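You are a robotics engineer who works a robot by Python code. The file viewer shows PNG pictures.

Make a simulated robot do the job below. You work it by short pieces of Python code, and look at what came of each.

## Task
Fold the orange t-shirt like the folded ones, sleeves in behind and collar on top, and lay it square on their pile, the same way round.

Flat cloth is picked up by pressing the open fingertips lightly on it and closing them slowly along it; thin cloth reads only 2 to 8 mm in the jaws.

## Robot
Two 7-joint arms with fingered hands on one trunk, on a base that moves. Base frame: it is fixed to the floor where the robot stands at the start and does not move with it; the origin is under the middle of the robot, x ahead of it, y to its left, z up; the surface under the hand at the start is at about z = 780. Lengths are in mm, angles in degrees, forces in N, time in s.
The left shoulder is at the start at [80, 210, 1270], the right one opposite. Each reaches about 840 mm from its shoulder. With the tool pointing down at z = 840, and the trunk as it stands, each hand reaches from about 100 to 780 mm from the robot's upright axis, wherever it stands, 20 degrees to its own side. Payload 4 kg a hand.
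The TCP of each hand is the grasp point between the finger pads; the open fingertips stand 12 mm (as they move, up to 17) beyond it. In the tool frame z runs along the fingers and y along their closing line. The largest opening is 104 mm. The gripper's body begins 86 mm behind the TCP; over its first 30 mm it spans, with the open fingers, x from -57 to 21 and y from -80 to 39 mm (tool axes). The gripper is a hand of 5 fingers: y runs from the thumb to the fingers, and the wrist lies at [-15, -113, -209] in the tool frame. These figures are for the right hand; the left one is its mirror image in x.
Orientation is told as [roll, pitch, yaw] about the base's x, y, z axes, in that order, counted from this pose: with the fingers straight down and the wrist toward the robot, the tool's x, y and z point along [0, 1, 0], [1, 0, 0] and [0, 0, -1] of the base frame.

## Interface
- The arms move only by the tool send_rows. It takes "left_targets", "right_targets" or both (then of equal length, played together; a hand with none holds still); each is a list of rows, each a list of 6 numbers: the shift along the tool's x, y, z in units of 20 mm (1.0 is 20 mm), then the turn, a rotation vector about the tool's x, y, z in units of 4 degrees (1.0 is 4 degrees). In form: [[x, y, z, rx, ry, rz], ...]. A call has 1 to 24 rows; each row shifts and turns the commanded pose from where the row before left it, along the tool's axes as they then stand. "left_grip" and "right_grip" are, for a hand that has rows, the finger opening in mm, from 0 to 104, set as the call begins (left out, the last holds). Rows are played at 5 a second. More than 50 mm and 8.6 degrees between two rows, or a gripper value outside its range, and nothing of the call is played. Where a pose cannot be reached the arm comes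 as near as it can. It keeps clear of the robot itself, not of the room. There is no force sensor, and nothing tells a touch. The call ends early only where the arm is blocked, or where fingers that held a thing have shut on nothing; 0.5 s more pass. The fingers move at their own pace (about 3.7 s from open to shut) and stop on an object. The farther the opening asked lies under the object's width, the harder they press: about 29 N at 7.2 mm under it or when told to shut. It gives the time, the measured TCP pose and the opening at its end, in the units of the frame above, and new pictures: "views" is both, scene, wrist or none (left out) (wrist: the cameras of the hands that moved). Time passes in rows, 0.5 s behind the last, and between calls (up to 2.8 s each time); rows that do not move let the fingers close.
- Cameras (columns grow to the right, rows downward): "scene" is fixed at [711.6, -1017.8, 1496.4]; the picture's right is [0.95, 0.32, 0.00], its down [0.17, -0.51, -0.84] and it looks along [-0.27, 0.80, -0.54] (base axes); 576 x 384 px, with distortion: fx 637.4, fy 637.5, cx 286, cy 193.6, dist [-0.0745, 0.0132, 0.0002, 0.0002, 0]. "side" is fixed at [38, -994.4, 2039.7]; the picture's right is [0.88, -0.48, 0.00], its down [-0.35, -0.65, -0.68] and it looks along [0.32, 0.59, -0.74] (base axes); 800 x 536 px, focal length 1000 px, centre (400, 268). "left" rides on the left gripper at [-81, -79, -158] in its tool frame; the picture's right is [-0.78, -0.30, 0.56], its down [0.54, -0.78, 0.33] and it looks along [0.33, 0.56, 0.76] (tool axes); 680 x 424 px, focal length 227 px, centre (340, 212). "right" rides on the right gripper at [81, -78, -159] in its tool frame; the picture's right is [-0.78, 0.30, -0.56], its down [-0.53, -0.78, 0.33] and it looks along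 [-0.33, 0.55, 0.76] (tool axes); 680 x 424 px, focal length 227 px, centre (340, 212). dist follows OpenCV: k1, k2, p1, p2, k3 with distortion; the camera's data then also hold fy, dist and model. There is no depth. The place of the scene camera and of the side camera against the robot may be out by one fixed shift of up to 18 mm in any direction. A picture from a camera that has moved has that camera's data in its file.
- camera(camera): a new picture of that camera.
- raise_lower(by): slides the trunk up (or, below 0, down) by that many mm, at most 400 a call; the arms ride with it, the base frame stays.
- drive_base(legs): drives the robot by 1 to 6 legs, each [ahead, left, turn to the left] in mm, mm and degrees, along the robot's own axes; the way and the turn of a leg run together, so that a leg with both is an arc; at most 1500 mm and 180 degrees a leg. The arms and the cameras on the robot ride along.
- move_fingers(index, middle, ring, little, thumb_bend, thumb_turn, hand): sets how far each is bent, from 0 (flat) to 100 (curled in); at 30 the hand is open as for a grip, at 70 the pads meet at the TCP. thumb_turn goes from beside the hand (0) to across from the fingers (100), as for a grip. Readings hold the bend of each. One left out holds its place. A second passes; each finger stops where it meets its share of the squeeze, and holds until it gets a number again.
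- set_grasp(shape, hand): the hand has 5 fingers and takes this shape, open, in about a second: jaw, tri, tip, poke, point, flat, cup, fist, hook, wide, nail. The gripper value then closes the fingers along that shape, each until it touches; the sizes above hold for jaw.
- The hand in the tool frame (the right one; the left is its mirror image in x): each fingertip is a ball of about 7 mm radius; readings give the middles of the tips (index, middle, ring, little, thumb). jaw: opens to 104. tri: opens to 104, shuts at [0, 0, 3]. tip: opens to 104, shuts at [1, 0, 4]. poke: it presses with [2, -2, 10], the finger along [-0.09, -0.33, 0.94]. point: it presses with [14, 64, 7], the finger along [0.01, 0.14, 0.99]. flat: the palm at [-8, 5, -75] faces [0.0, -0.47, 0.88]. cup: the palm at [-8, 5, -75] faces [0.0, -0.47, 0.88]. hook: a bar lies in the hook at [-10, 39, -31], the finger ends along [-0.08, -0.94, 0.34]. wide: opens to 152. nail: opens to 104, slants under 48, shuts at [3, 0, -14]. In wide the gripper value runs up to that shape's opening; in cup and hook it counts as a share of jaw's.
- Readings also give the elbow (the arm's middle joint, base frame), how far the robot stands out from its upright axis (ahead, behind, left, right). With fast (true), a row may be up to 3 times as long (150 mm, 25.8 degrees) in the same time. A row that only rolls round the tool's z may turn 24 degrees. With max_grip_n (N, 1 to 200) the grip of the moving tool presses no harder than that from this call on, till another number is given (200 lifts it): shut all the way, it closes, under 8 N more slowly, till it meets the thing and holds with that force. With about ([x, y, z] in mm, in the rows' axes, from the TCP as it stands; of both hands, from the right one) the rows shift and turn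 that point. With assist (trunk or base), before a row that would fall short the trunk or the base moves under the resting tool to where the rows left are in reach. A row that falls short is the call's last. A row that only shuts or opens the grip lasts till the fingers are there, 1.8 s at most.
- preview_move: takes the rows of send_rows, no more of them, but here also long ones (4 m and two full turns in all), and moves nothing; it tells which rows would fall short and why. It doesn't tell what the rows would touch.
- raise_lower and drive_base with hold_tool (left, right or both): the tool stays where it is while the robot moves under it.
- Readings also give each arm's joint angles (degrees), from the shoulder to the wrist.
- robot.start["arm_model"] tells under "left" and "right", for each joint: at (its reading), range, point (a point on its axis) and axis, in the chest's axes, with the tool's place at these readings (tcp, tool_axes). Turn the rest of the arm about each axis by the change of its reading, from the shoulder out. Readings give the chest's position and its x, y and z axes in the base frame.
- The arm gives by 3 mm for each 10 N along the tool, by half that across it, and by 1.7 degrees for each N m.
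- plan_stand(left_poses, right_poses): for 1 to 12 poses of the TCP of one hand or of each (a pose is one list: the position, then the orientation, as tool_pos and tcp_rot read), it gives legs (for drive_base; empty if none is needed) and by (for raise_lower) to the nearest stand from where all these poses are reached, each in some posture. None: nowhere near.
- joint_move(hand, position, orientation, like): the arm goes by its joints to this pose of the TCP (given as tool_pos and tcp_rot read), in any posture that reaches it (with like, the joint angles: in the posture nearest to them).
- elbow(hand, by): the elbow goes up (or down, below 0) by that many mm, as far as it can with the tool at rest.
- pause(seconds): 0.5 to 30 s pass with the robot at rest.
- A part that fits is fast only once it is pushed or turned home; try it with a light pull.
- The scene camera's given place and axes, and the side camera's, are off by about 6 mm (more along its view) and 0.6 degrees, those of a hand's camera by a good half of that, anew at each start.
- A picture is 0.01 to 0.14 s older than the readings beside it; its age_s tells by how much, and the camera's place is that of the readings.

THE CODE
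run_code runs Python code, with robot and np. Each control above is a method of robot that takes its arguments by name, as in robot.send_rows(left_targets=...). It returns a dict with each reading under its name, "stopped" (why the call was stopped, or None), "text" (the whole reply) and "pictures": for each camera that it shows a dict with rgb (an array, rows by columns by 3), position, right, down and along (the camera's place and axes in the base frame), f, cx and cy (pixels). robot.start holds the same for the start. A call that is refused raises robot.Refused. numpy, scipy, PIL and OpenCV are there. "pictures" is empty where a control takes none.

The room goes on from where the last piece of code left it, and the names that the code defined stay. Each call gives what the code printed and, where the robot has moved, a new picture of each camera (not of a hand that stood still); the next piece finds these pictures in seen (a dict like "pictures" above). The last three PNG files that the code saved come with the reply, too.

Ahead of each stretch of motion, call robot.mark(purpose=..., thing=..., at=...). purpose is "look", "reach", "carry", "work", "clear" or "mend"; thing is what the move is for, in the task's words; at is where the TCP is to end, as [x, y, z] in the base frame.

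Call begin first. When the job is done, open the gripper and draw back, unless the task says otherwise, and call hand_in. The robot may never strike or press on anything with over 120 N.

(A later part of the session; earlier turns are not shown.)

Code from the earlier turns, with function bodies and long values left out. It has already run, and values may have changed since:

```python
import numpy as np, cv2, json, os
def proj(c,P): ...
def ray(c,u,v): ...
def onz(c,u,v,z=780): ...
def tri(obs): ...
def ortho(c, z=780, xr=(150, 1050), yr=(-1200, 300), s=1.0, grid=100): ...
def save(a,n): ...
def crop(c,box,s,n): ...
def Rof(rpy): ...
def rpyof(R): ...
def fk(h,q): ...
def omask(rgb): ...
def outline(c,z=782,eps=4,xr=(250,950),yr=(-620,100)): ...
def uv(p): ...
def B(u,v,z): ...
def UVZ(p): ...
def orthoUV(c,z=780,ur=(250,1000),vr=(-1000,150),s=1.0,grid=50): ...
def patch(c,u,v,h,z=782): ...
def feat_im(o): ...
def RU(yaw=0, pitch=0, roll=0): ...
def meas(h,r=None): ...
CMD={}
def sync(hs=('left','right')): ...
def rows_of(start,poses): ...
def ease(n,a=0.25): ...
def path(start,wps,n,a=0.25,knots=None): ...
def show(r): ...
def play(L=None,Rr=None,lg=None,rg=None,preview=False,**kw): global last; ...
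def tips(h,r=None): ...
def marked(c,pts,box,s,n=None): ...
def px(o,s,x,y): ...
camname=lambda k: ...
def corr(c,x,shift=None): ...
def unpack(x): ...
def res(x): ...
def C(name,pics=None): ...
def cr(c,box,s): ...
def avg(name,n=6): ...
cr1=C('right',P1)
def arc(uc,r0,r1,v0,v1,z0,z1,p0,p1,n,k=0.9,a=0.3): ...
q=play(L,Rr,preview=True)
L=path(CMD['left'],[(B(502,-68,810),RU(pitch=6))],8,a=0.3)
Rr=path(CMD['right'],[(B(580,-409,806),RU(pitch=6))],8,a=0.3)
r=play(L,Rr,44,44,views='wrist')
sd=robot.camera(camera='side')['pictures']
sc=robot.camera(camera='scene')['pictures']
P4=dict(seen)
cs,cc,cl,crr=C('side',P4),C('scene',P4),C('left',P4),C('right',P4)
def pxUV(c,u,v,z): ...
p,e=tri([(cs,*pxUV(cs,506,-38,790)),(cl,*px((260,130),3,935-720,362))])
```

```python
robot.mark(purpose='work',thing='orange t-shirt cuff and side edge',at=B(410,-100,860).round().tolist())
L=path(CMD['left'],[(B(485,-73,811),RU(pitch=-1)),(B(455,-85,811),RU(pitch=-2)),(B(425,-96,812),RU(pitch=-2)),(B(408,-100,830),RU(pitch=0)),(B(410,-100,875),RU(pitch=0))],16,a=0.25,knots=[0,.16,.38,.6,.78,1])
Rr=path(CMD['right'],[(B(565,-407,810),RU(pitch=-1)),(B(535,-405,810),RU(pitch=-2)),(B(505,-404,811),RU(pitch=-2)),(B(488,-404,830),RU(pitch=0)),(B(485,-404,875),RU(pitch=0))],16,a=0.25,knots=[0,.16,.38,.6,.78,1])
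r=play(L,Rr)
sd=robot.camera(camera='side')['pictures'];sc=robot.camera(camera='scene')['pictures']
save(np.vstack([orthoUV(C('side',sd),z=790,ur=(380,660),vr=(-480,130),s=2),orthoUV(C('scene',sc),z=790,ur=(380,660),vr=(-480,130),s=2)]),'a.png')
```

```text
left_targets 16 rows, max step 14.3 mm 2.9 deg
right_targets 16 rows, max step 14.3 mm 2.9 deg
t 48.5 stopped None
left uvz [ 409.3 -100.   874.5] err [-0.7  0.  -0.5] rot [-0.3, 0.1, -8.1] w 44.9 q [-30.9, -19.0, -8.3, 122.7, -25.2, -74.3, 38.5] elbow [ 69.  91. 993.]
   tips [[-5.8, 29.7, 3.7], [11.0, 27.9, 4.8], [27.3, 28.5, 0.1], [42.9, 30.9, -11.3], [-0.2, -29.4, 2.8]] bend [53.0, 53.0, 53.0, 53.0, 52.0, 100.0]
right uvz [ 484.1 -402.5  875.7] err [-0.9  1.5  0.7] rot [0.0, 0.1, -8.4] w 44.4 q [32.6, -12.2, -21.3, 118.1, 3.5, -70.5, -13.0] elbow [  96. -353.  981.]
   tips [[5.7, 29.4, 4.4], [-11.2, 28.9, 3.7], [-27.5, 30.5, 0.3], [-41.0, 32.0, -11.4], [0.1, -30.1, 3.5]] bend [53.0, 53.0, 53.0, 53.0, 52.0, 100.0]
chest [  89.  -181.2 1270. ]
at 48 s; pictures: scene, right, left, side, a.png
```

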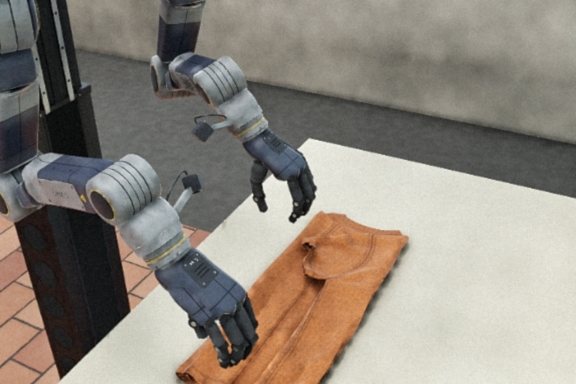

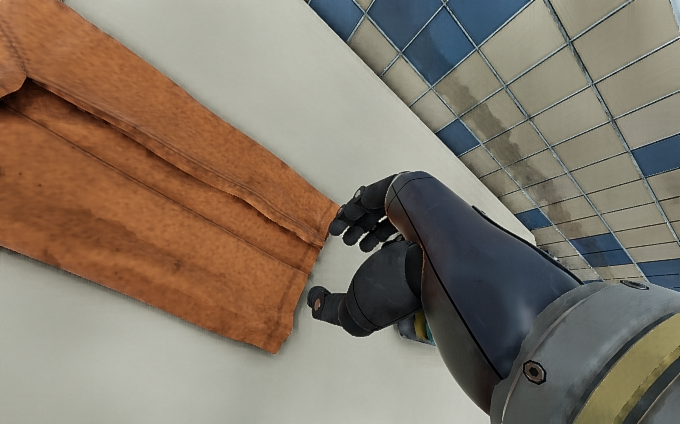

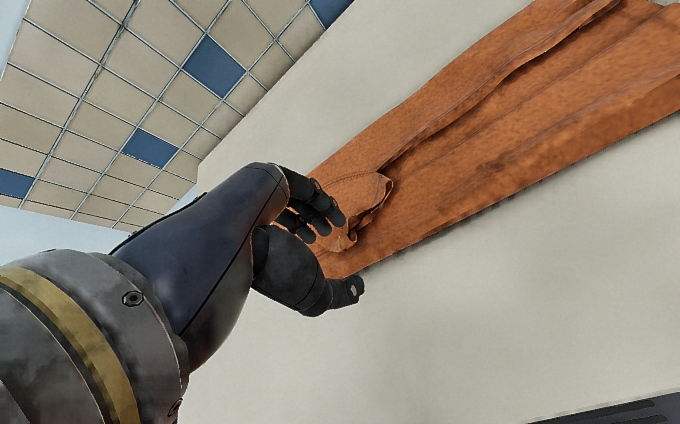

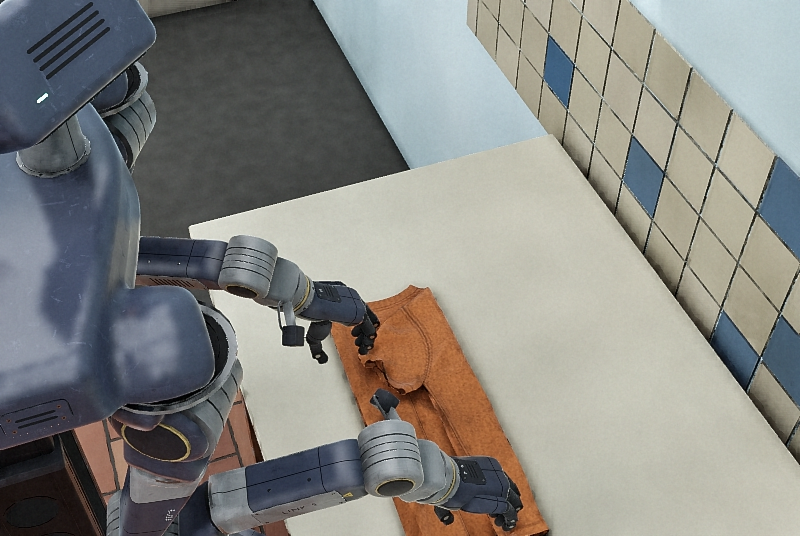

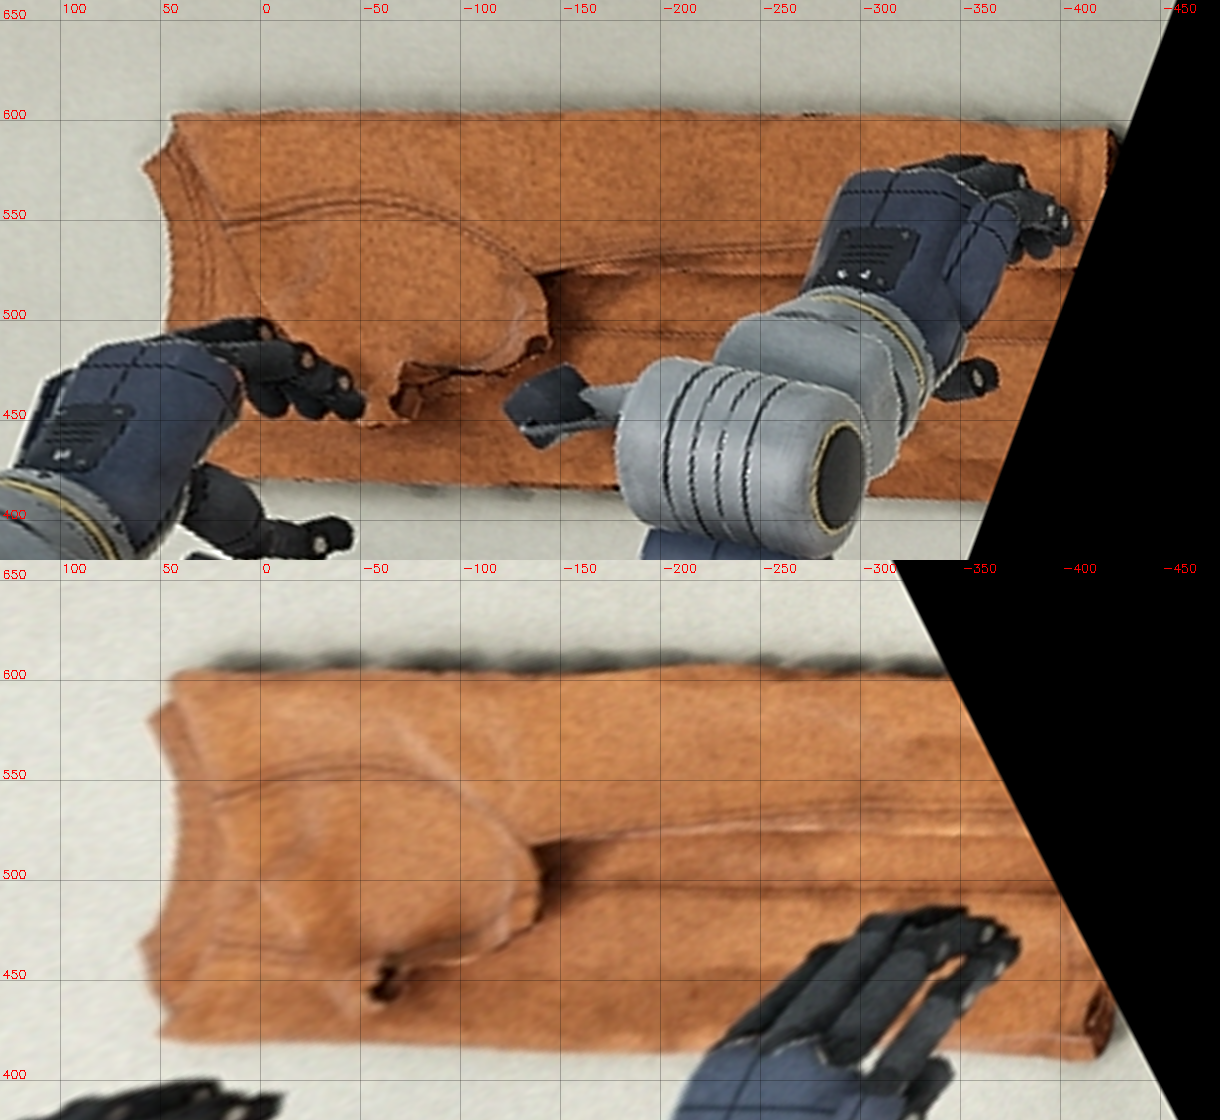

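```python
P5=dict(seen)
save(orthoUV(C('right',P5),z=788,ur=(380,660),vr=(-480,-130),s=3),'a.png')
Lw=[(B(500,-230,930),RU(yaw=-45)),(B(555,-340,930),RU(yaw=-85)),(B(563,-396,795),RU(yaw=-90)),(B(565,-340,930),RU(yaw=-90)),(B(567,-190,990),RU(yaw=-90)),(B(569,-50,930),RU(yaw=-90,pitch=10)),(B(570,20,815),RU(yaw=-90,pitch=15))]
Rw=[(B(455,-402,880),RU(yaw=45)),(B(435,-400,870),RU(yaw=88)),(B(442,-396,795),RU(yaw=90)),(B(444,-340,930),RU(yaw=90)),(B(446,-190,990),RU(yaw=90)),(B(448,-50,930),RU(yaw=90,pitch=-5)),(B(449,20,815),RU(yaw=90,pitch=-10))]
q=play(Lw,Rw,preview=True);print(q.keys())
```

```text
left_targets 7 rows, max step 167.4 mm 45.0 deg
right_targets 7 rows, max step 161.6 mm 45.0 deg
every row is in reach
left fingertips at the last pose, as now bent (base frame): [[557.0, -90.0, 818.0], [573.0, -93.0, 818.0], [589.0, -94.0, 822.0], [605.0, -95.0, 834.0], [571.0, -34.0, 804.0]]
right fingertips at the last pose, as now bent (base frame): [[445.0, -14.0, 806.0], [462.0, -17.0, 807.0], [478.0, -18.0, 810.0], [493.0, -16.0, 822.0], [443.0, -73.0, 818.0]]
dict_keys(['stopped', 'text', 'every row is in reach', 'left fingertips at the last pose, as now bent (base frame)', 'right fingertips at the last pose, as now bent (base frame)', 'pictures'])
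at 48 s; pictures: scene, side, a.png
```

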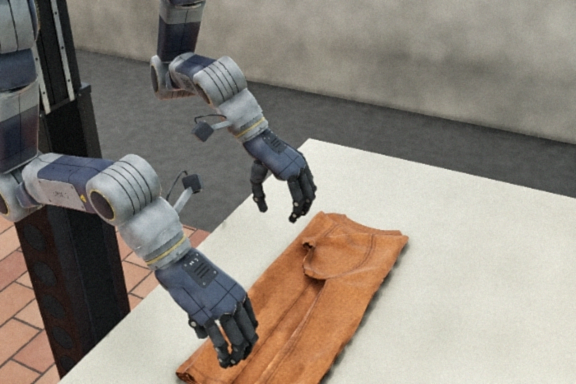

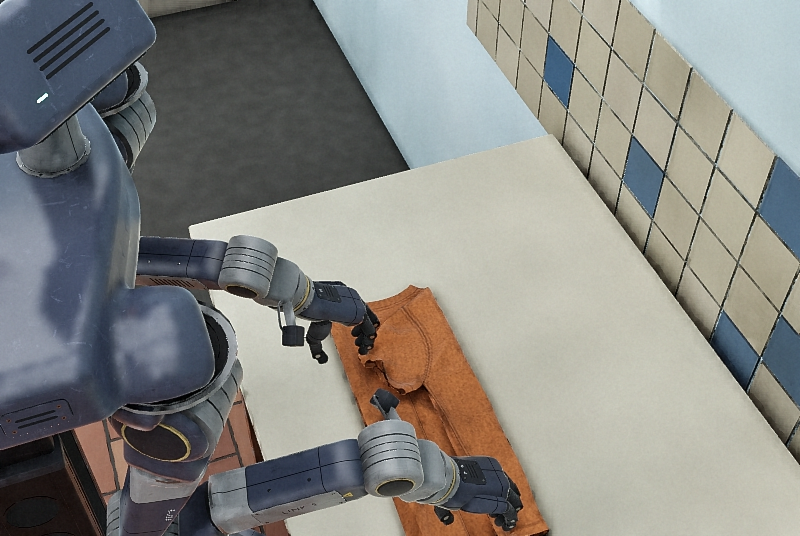

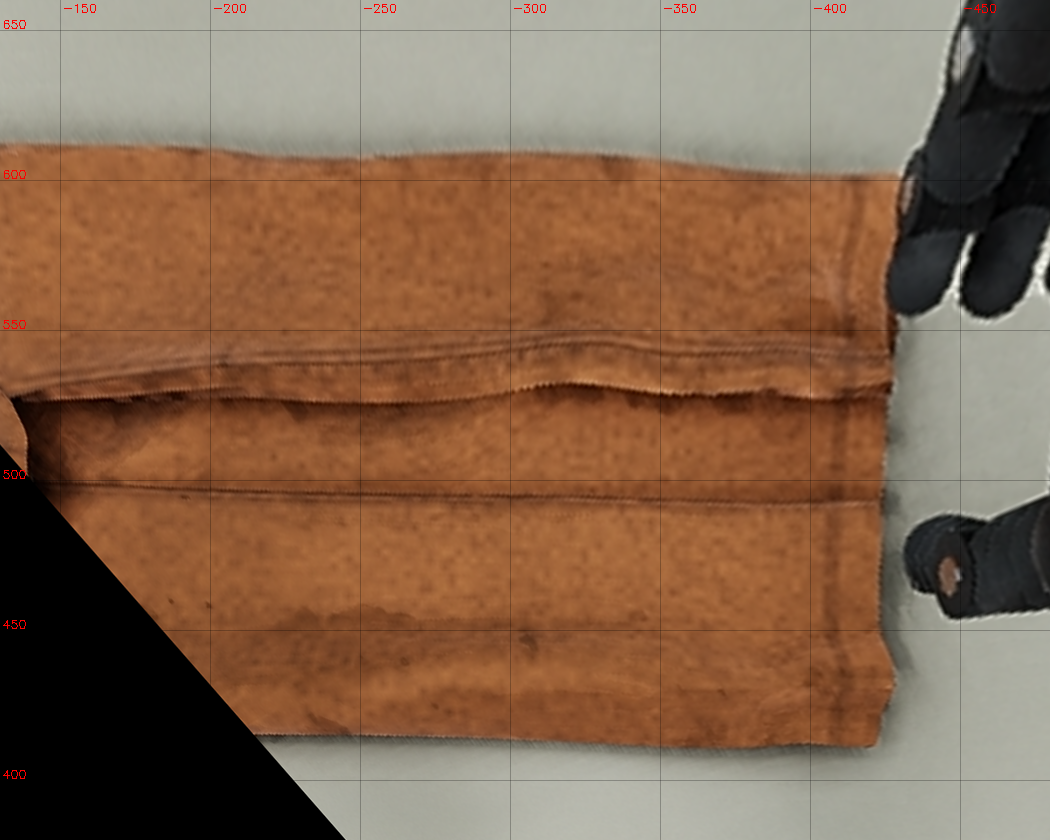

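```python
robot.mark(purpose='reach',thing='orange t-shirt hem',at=B(560,-350,900).round().tolist())
L=path(CMD['left'],[(B(510,-210,915),RU(yaw=-42)),(B(565,-345,905),RU(yaw=-84))],15,a=0.25)
Rr=path(CMD['right'],[(B(455,-402,872),RU(yaw=42)),(B(440,-398,850),RU(yaw=84))],15,a=0.25)
q=play(L,Rr,preview=True)
if 'every row is in reach' in q['text']: r=play(L,Rr,32,32)
```

```text
left_targets 15 rows, max step 27.6 mm 7.6 deg
right_targets 15 rows, max step 5.5 mm 7.5 deg
every row is in reach
left fingertips at the last pose, as now bent (base frame): [[502.0, -451.0, 901.0], [519.0, -452.0, 901.0], [534.0, -452.0, 905.0], [550.0, -455.0, 917.0], [510.0, -392.0, 902.0]]
right fingertips at the last pose, as now bent (base frame): [[379.0, -426.0, 847.0], [395.0, -430.0, 847.0], [411.0, -433.0, 851.0], [426.0, -435.0, 863.0], [370.0, -484.0, 848.0]]
left_targets 15 rows, max step 27.6 mm 7.6 deg
right_targets 15 rows, max step 5.5 mm 7.5 deg
t 52.3 stopped None
left uvz [ 564.3 -344.4  905.2] err [-0.7  0.6  0.2] rot [-0.1, 0.0, -92.3] w 29.8 q [-29.6, 42.1, -6.8, 60.1, 32.3, -77.0, -48.9] elbow [ 330.  -60. 1034.]
   tips [[-5.4, 22.9, 3.6], [10.6, 23.2, 4.6], [27.3, 23.8, -0.1], [43.0, 25.5, -12.1], [0.1, -24.0, 3.6]] bend [58.0, 58.0, 58.0, 57.0, 59.0, 100.0]
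right uvz [ 439.3 -396.6  850.1] err [-0.7  1.4  0.1] rot [-0.1, -0.3, 75.6] w 31.0 q [31.9, 5.6, -8.3, 98.1, 39.2, -110.9, -95.3] elbow [ 175. -398.  970.]
   tips [[6.3, 23.8, 4.9], [-10.7, 22.8, 3.5], [-26.4, 23.9, 0.6], [-42.5, 26.1, -11.8], [0.1, -24.5, 3.5]] bend [58.0, 58.0, 58.0, 57.0, 59.0, 100.0]
chest [  90.6 -182.3 1270. ]
at 52 s; pictures: scene, right, left, side
```

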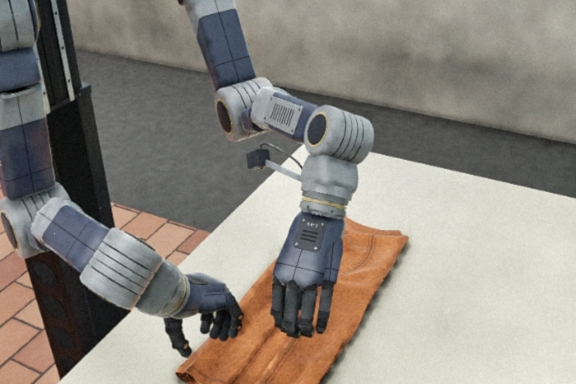

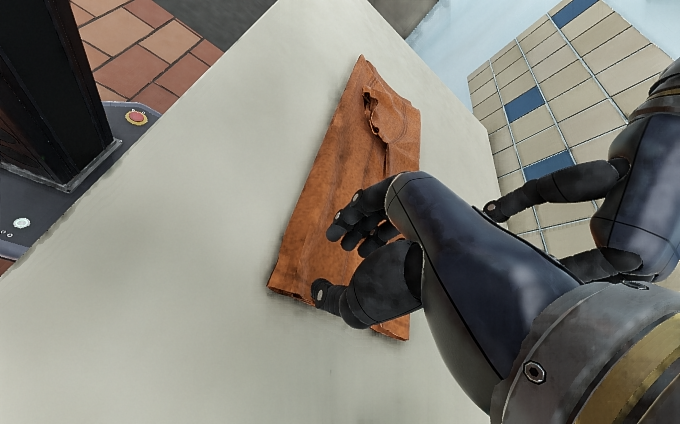

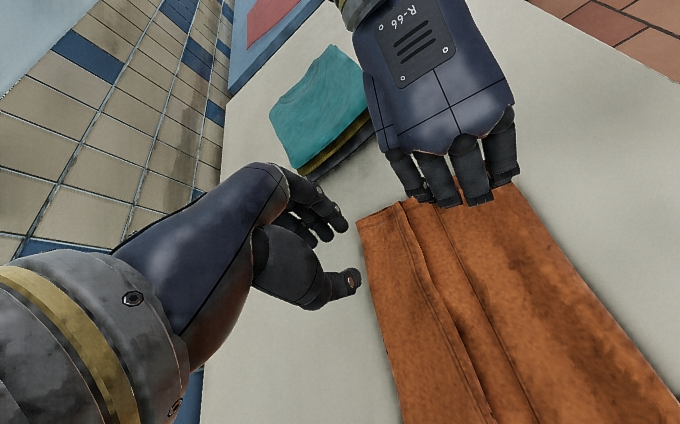

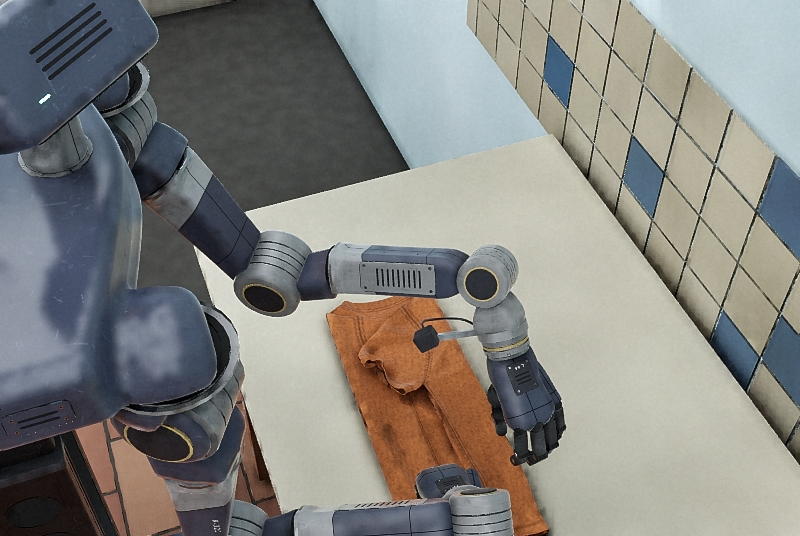

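```python
P6=dict(seen)
cl6=C('left',P6)
save(cr(P6['left'],(255,30,395,195),6),'a.png')
ims=[]
for z in (835,845):
    ims.append(np.hstack([orthoUV(c,z=z,ur=(440,740),vr=(-840,-500),s=1.8) for c in (cr1,cl6)]))
save(np.vstack(ims),'b.png')
save(np.vstack([orthoUV(C('right',P6),z=788,ur=(380,660),vr=(-480,100),s=2),orthoUV(cl6,z=788,ur=(380,660),vr=(-480,100),s=2)]),'c.png')
```

```text
at 52 s; pictures: a.png, b.png, c.png
```

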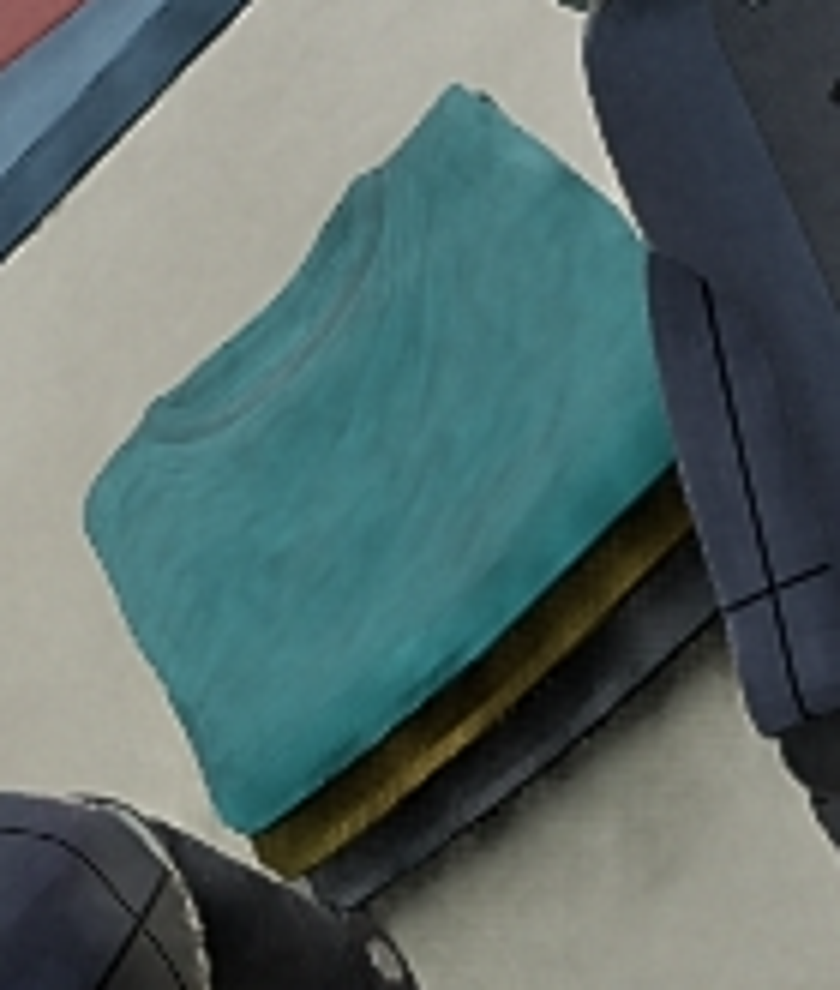

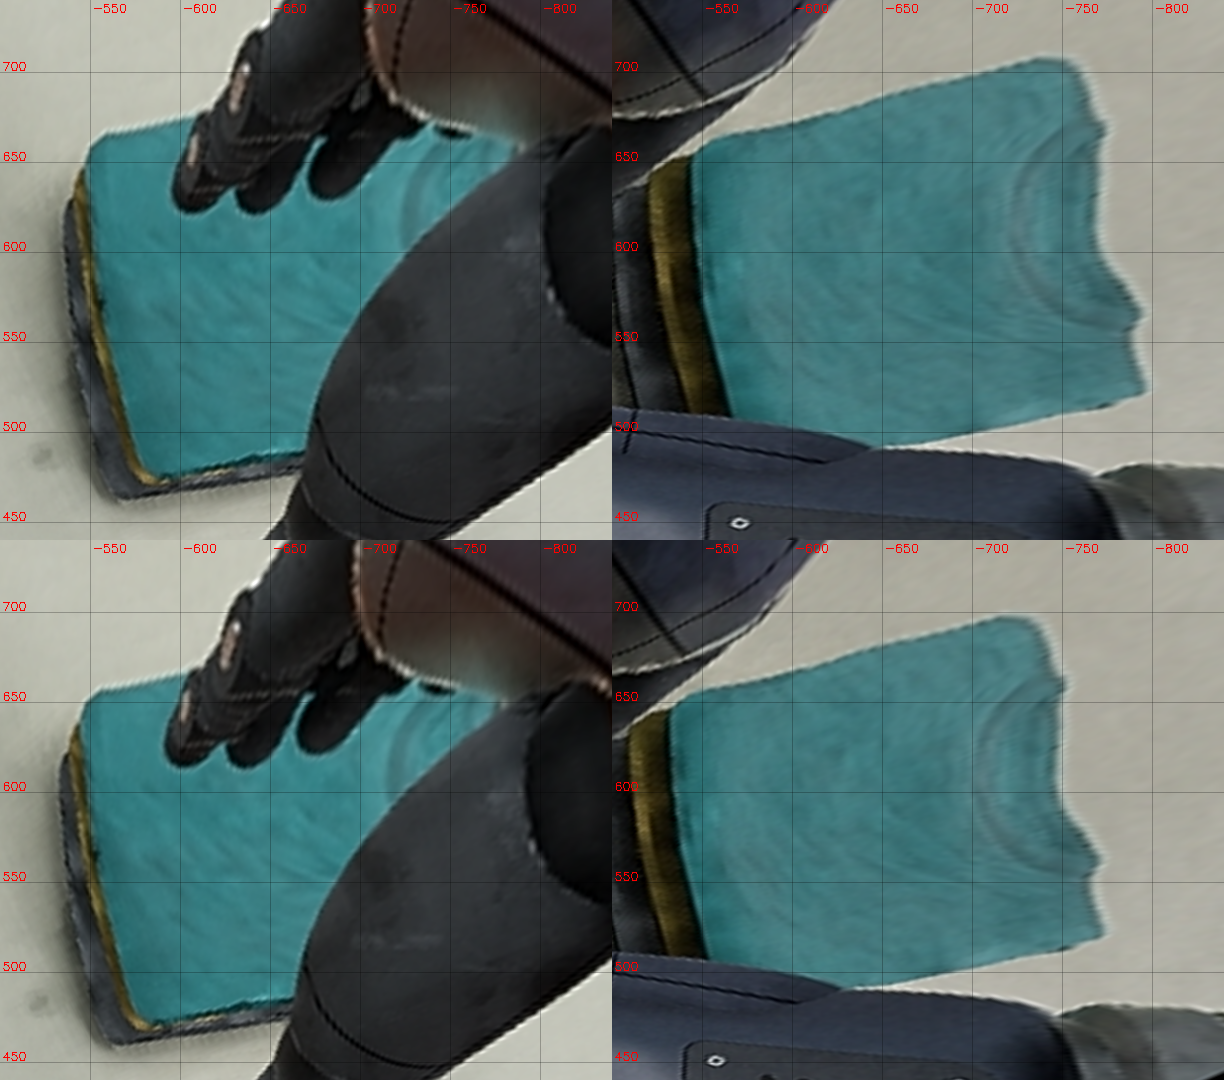

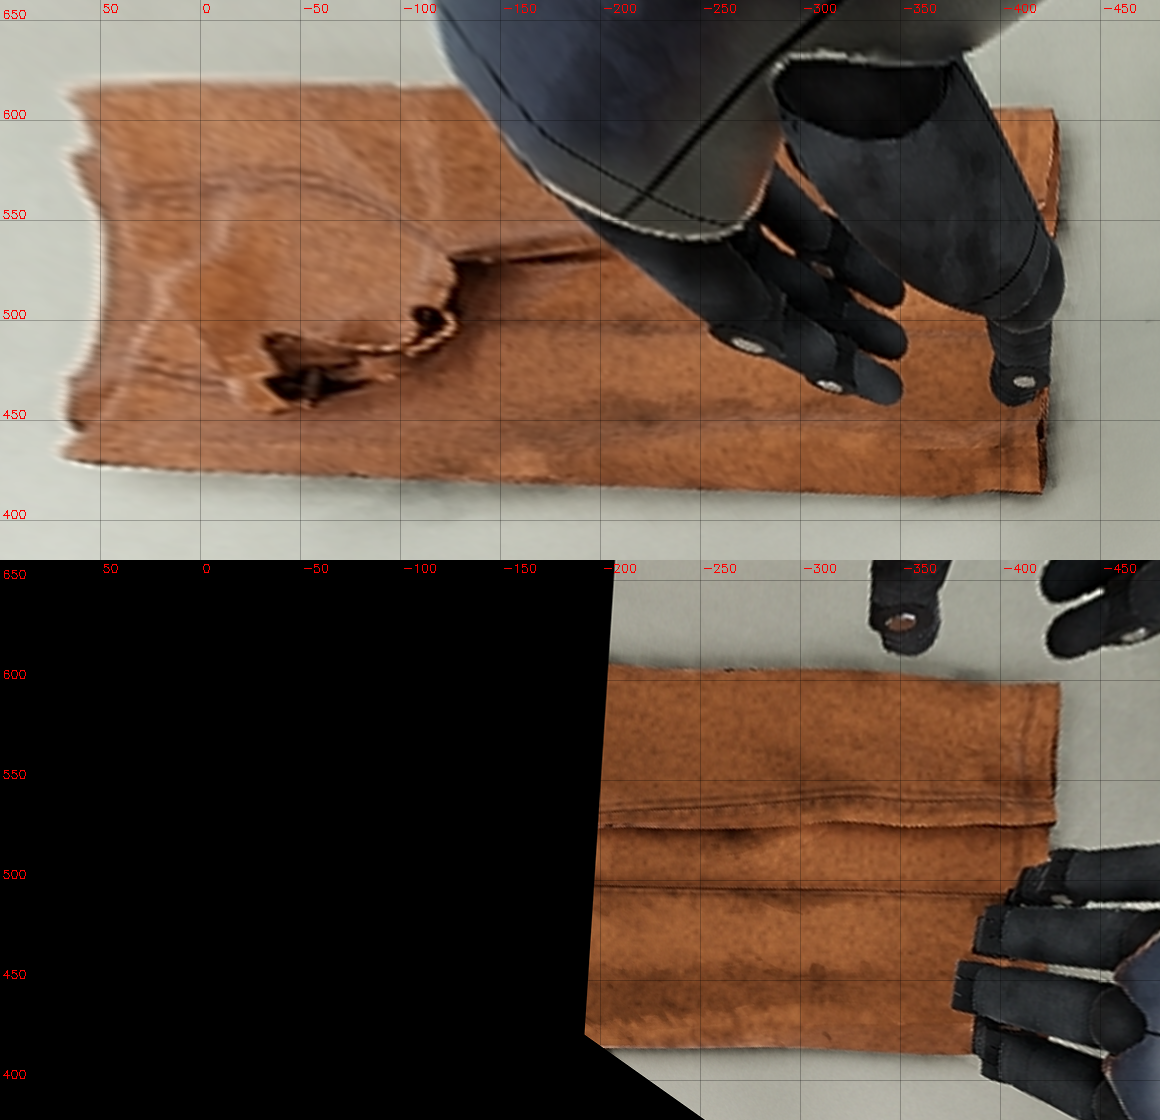

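```python
robot.mark(purpose='reach',thing='orange t-shirt hem',at=B(563,-396,796).round().tolist())
L=path(CMD['left'],[(B(563,-390,835),RU(yaw=-91,pitch=1)),(B(563,-396.5,812),RU(yaw=-91.5,pitch=1)),(B(563,-396.5,794),RU(yaw=-91.5,pitch=1))],9,a=0.4)
Rr=path(CMD['right'],[(B(443,-394,825),RU(yaw=88,pitch=1)),(B(443,-393,810),RU(yaw=88.5,pitch=1)),(B(443,-393,794.5),RU(yaw=88.5,pitch=1))],9,a=0.4)
r=play(L,Rr,views='wrist')
p=r['pictures']
save(np.hstack([cr(p['right'],(220,150,420,350),3.5),cr(p['left'],(260,150,460,350),3.5)]),'a.png')
print([UVZ(t).round(1) for t in tips('left')],[UVZ(t).round(1) for t in tips('right')])
```

```text
left_targets 9 rows, max step 22.8 mm 1.9 deg
right_targets 9 rows, max step 11.5 mm 1.3 deg
t 54.5 stopped None
left uvz [ 562.5 -396.4  796.4] err [-0.5  0.1  2.4] rot [0.1, -1.1, -99.5] w 30.1 q [-35.8, 50.7, -5.3, 24.0, 41.1, -55.5, -69.7] elbow [ 347.  -97. 1065.]
   tips [[-5.4, 22.9, 3.6], [10.6, 23.2, 4.6], [27.3, 23.8, -0.1], [43.0, 25.5, -12.1], [0.1, -24.0, 3.6]] bend [58.0, 58.0, 58.0, 57.0, 59.0, 100.0]
right uvz [ 442.7 -391.8  797.3] err [-0.3  1.2  2.8] rot [0.0, -0.9, 79.9] w 31.4 q [31.0, 5.6, -9.1, 87.4, 37.5, -104.5, -104.1] elbow [ 175. -399.  970.]
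   tips [[6.3, 23.8, 4.9], [-10.7, 22.8, 3.5], [-26.4, 23.9, 0.6], [-42.5, 26.1, -11.8], [0.1, -24.5, 3.5]] bend [58.0, 58.0, 58.0, 57.0, 58.0, 100.0]
chest [  89.5 -181.8 1270.2]
[array([ 556.6, -419.2,  793.2]), array([ 572.6, -419.9,  792.3]), array([ 589.3, -420.7,  797. ]), array([ 604.9, -422.5,  809.1]), array([ 563.1, -372.4,  792.3])] [array([ 437.1, -367.7,  792.8]), array([ 454.1, -369.3,  794.2]), array([ 469.8, -368.7,  797.1]), array([ 486. , -367.2,  809.5]), array([ 441.8, -416.2,  793.4])]
at 55 s; pictures: scene, right, left, side, a.png
```

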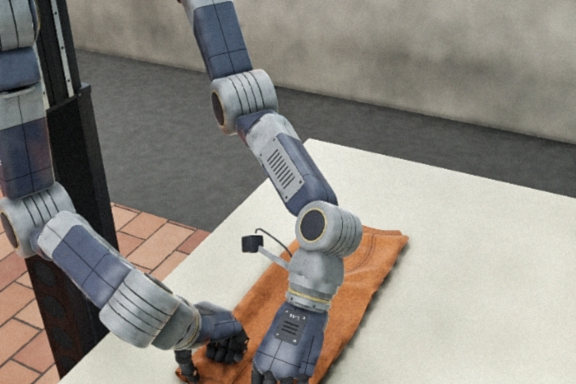

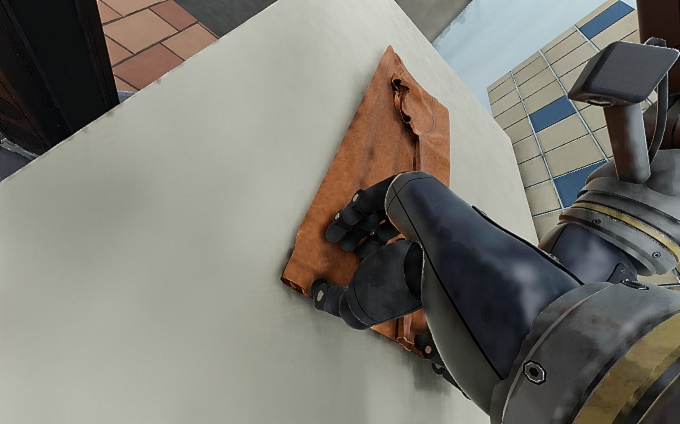

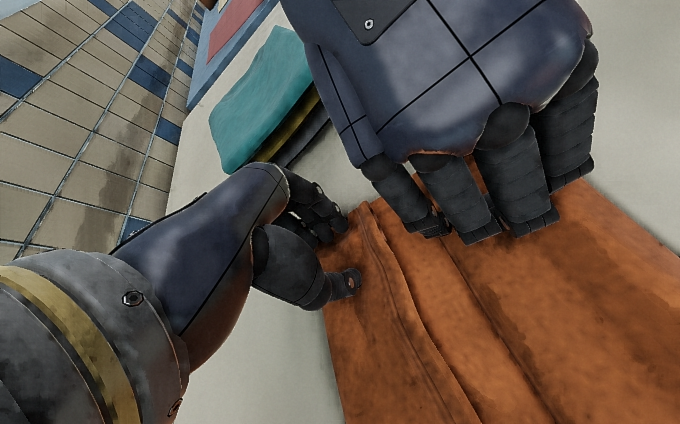

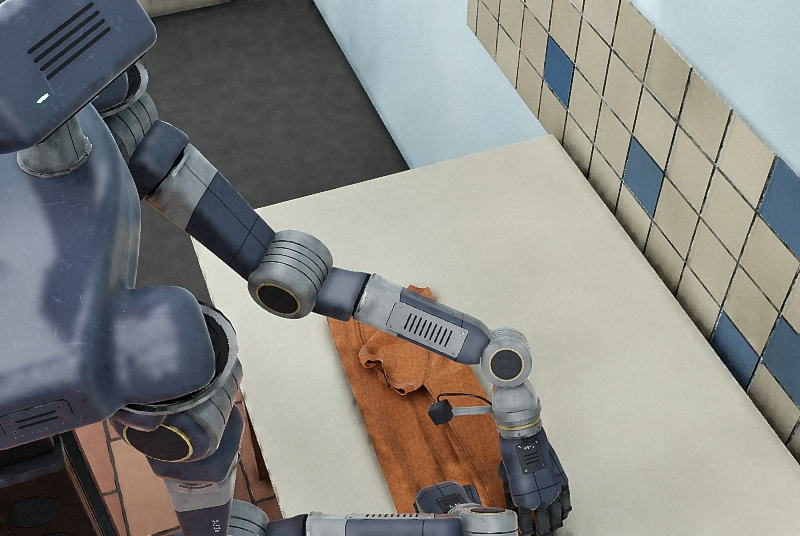

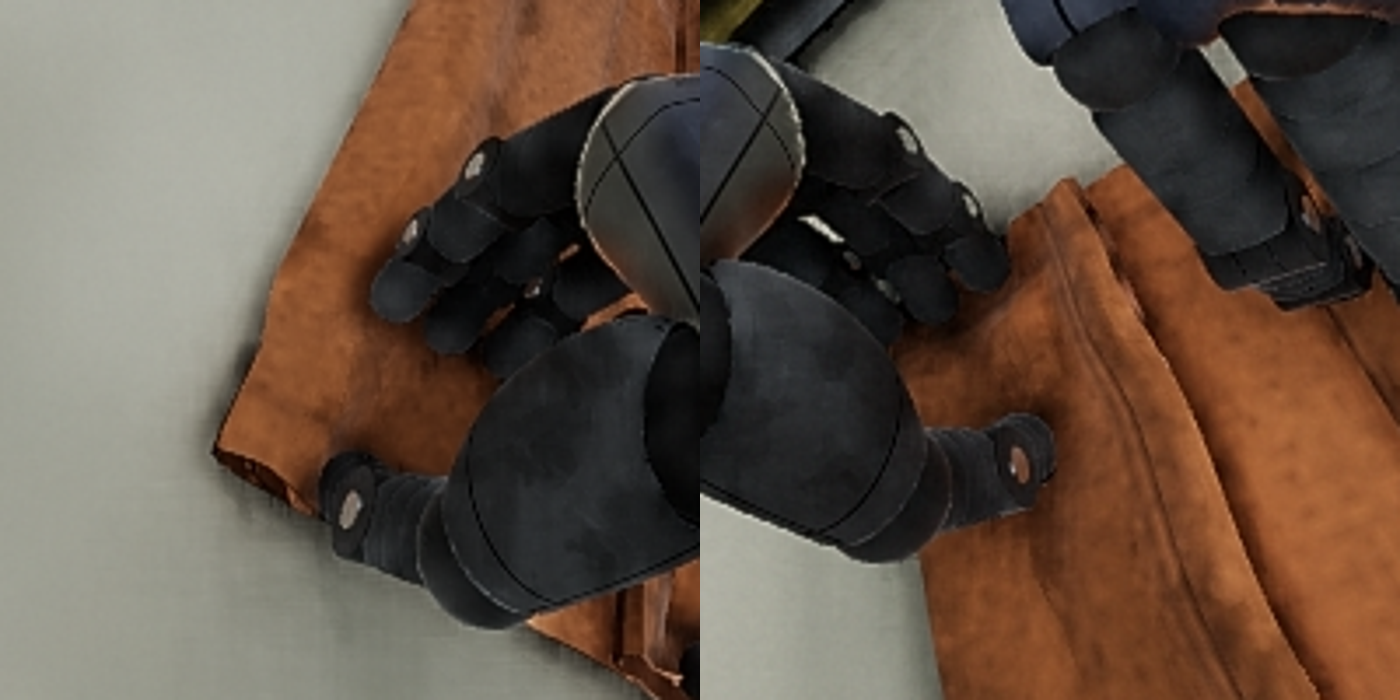

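```python
robot.mark(purpose='work',thing='orange t-shirt hem',at=B(563,-396,796).round().tolist())
r=play([CMD['left']]*7,[CMD['right']]*7,0,0,views='wrist')
p=r['pictures']
save(np.hstack([cr(p['right'],(220,150,420,350),3.5),cr(p['left'],(260,150,460,350),3.5)]),'a.png')
sd=robot.camera(camera='side')['pictures'];sc=robot.camera(camera='scene')['pictures']
save(np.vstack([orthoUV(C('side',sd),z=790,ur=(380,660),vr=(-480,130),s=2),orthoUV(C('scene',sc),z=790,ur=(380,660),vr=(-480,130),s=2)]),'b.png')
```

```text
left_targets 7 rows, max step 0.0 mm 0.0 deg
right_targets 7 rows, max step 0.0 mm 0.0 deg
t 57.8 stopped None
left uvz [ 563.3 -396.7  796.4] err [ 0.3 -0.2  2.4] rot [0.1, -1.2, -99.5] w 0.0 q [-35.8, 50.7, -5.2, 23.9, 41.1, -55.5, -69.7] elbow [ 347.  -97. 1065.]
   tips [[-6.3, 4.7, 5.3], [7.2, 4.3, 3.5], [28.7, -0.2, 0.9], [42.6, 2.1, -11.3], [-2.4, -7.8, 2.7]] bend [68.0, 71.0, 72.0, 72.0, 71.0, 100.0]
right uvz [ 443.3 -392.   797.8] err [0.3 1.  3.3] rot [0.0, -1.0, 79.9] w 0.0 q [31.1, 5.7, -9.1, 87.5, 37.6, -104.6, -104.2] elbow [ 175. -399.  970.]
   tips [[7.5, 2.1, 4.7], [-7.2, 3.2, 4.2], [-27.4, 0.7, 0.7], [-43.1, 1.8, -11.5], [0.5, -12.6, 3.2]] bend [70.0, 71.0, 72.0, 72.0, 67.0, 100.0]
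chest [  89.9 -182.1 1270. ]
at 58 s; pictures: scene, right, left, side, a.png, b.png
```

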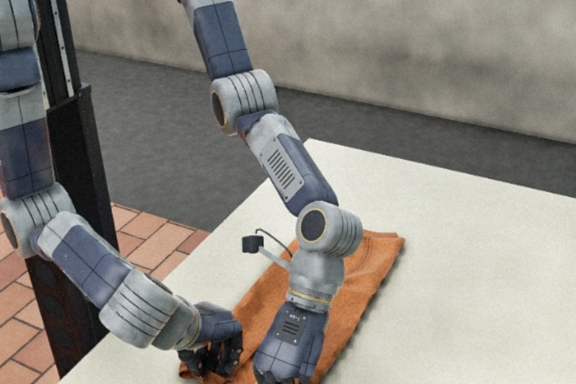

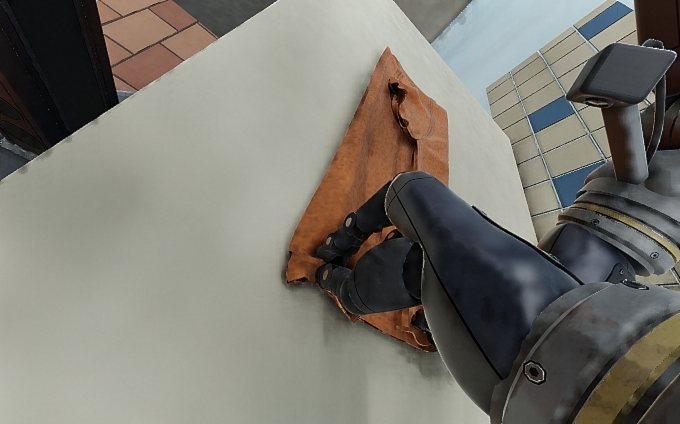

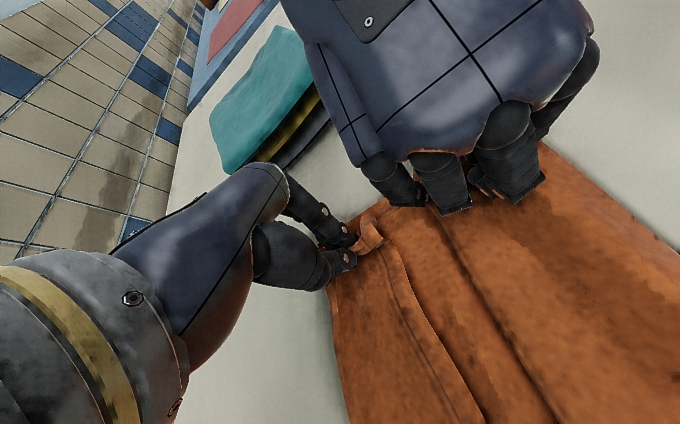

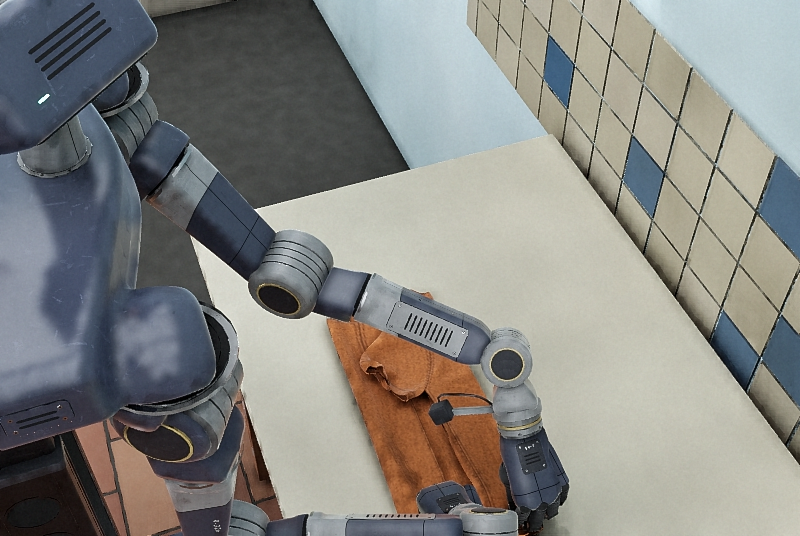

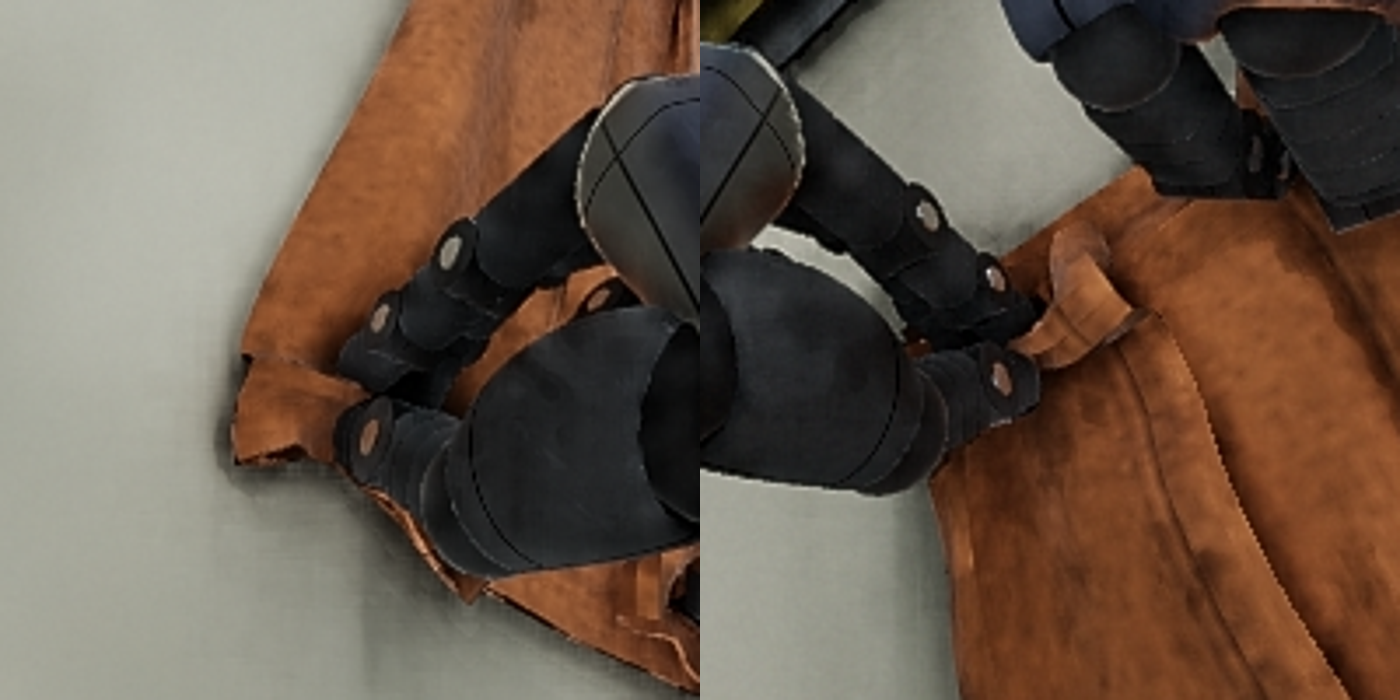

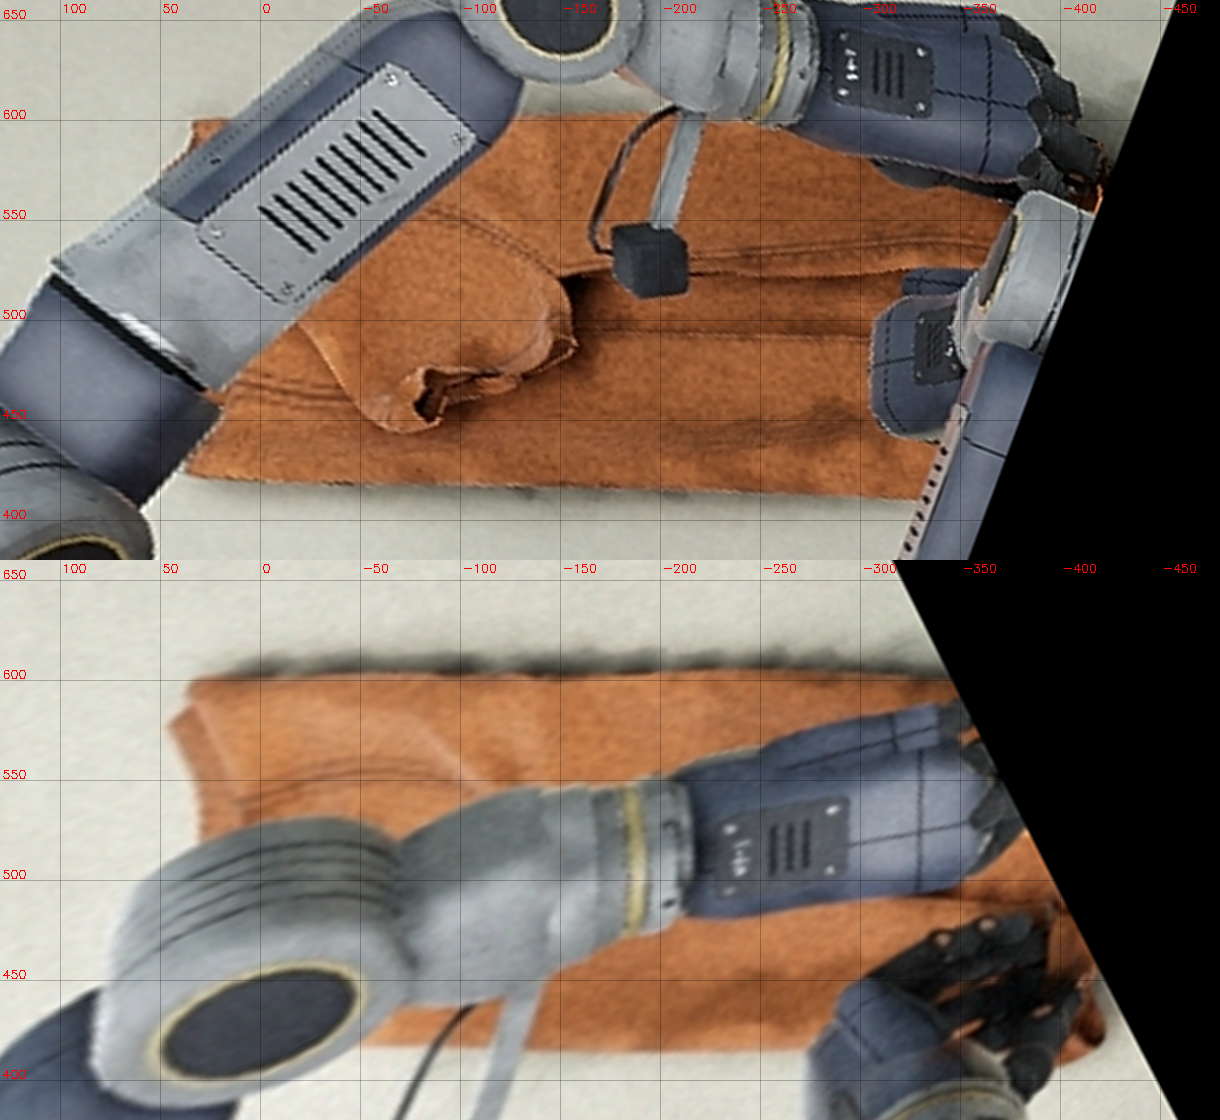

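```python
def hem_pose(h,s):
    ph=np.pi*s
    if h=='left': u0,v0,yaw,p1,z0=563,-396.5,-91.5,15,795
    else: u0,v0,yaw,p1,z0=443,-393,88.5,-10,795.5
    r0=-189-v0;r=r0+(r0-46-r0)*s
    return (B(u0+7*(1-np.cos(ph))/2,-189-r*np.cos(ph),z0+(826-z0)*s+0.92*r*np.sin(ph)),RU(yaw=yaw,pitch=1+(p1-1)*s))
full=np.linspace(0,1,25)[1:]
q=play([hem_pose('left',s) for s in full],[hem_pose('right',s) for s in full],preview=True)
ss=0.25*ease(9,0.35)
robot.mark(purpose='work',thing='orange t-shirt hem',at=hem_pose('left',1)[0].round().tolist())
if 'every row is in reach' in q['text']:
    r=play([hem_pose('left',s) for s in ss],[hem_pose('right',s) for s in ss])
```

```text
left_targets 24 rows, max step 27.2 mm 0.6 deg
right_targets 24 rows, max step 26.8 mm 0.5 deg
every row is in reach
left fingertips at the last pose, as now bent (base frame): [[551.0, -114.0, 822.0], [565.0, -115.0, 823.0], [587.0, -113.0, 824.0], [602.0, -115.0, 838.0], [559.0, -101.0, 820.0]]
right fingertips at the last pose, as now bent (base frame): [[434.0, -91.0, 822.0], [447.0, -93.0, 822.0], [467.0, -98.0, 825.0], [483.0, -97.0, 838.0], [437.0, -106.0, 826.0]]
left_targets 9 rows, max step 26.6 mm 0.6 deg
right_targets 9 rows, max step 26.1 mm 0.5 deg
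t 60.7 stopped None
left uvz [ 563.4 -326.8  930.6] err [-0.6  0.8  0.3] rot [0.1, -4.3, -99.8] w 0.0 q [-26.1, 42.1, -5.4, 63.3, 39.1, -83.3, -57.9] elbow [ 336.  -50. 1034.]
   tips [[-6.3, 4.7, 5.3], [7.2, 4.3, 3.5], [28.7, -0.2, 0.9], [42.6, 2.1, -11.3], [-2.4, -7.8, 2.7]] bend [68.0, 71.0, 72.0, 72.0, 71.0, 100.0]
right uvz [ 443.4 -324.   929.1] err [-0.6  1.1  0.7] rot [-0.2, 1.5, 80.3] w 0.0 q [27.6, 12.1, -21.6, 109.5, 45.2, -115.5, -72.8] elbow [ 204. -418.  972.]
   tips [[7.5, 2.1, 4.7], [-7.2, 3.2, 4.2], [-27.4, 0.7, 0.7], [-43.1, 1.8, -11.5], [0.5, -12.6, 3.2]] bend [70.0, 71.0, 72.0, 72.0, 67.0, 100.0]
chest [  90.7 -182.1 1269.6]
at 61 s; pictures: scene, right, left, side
```

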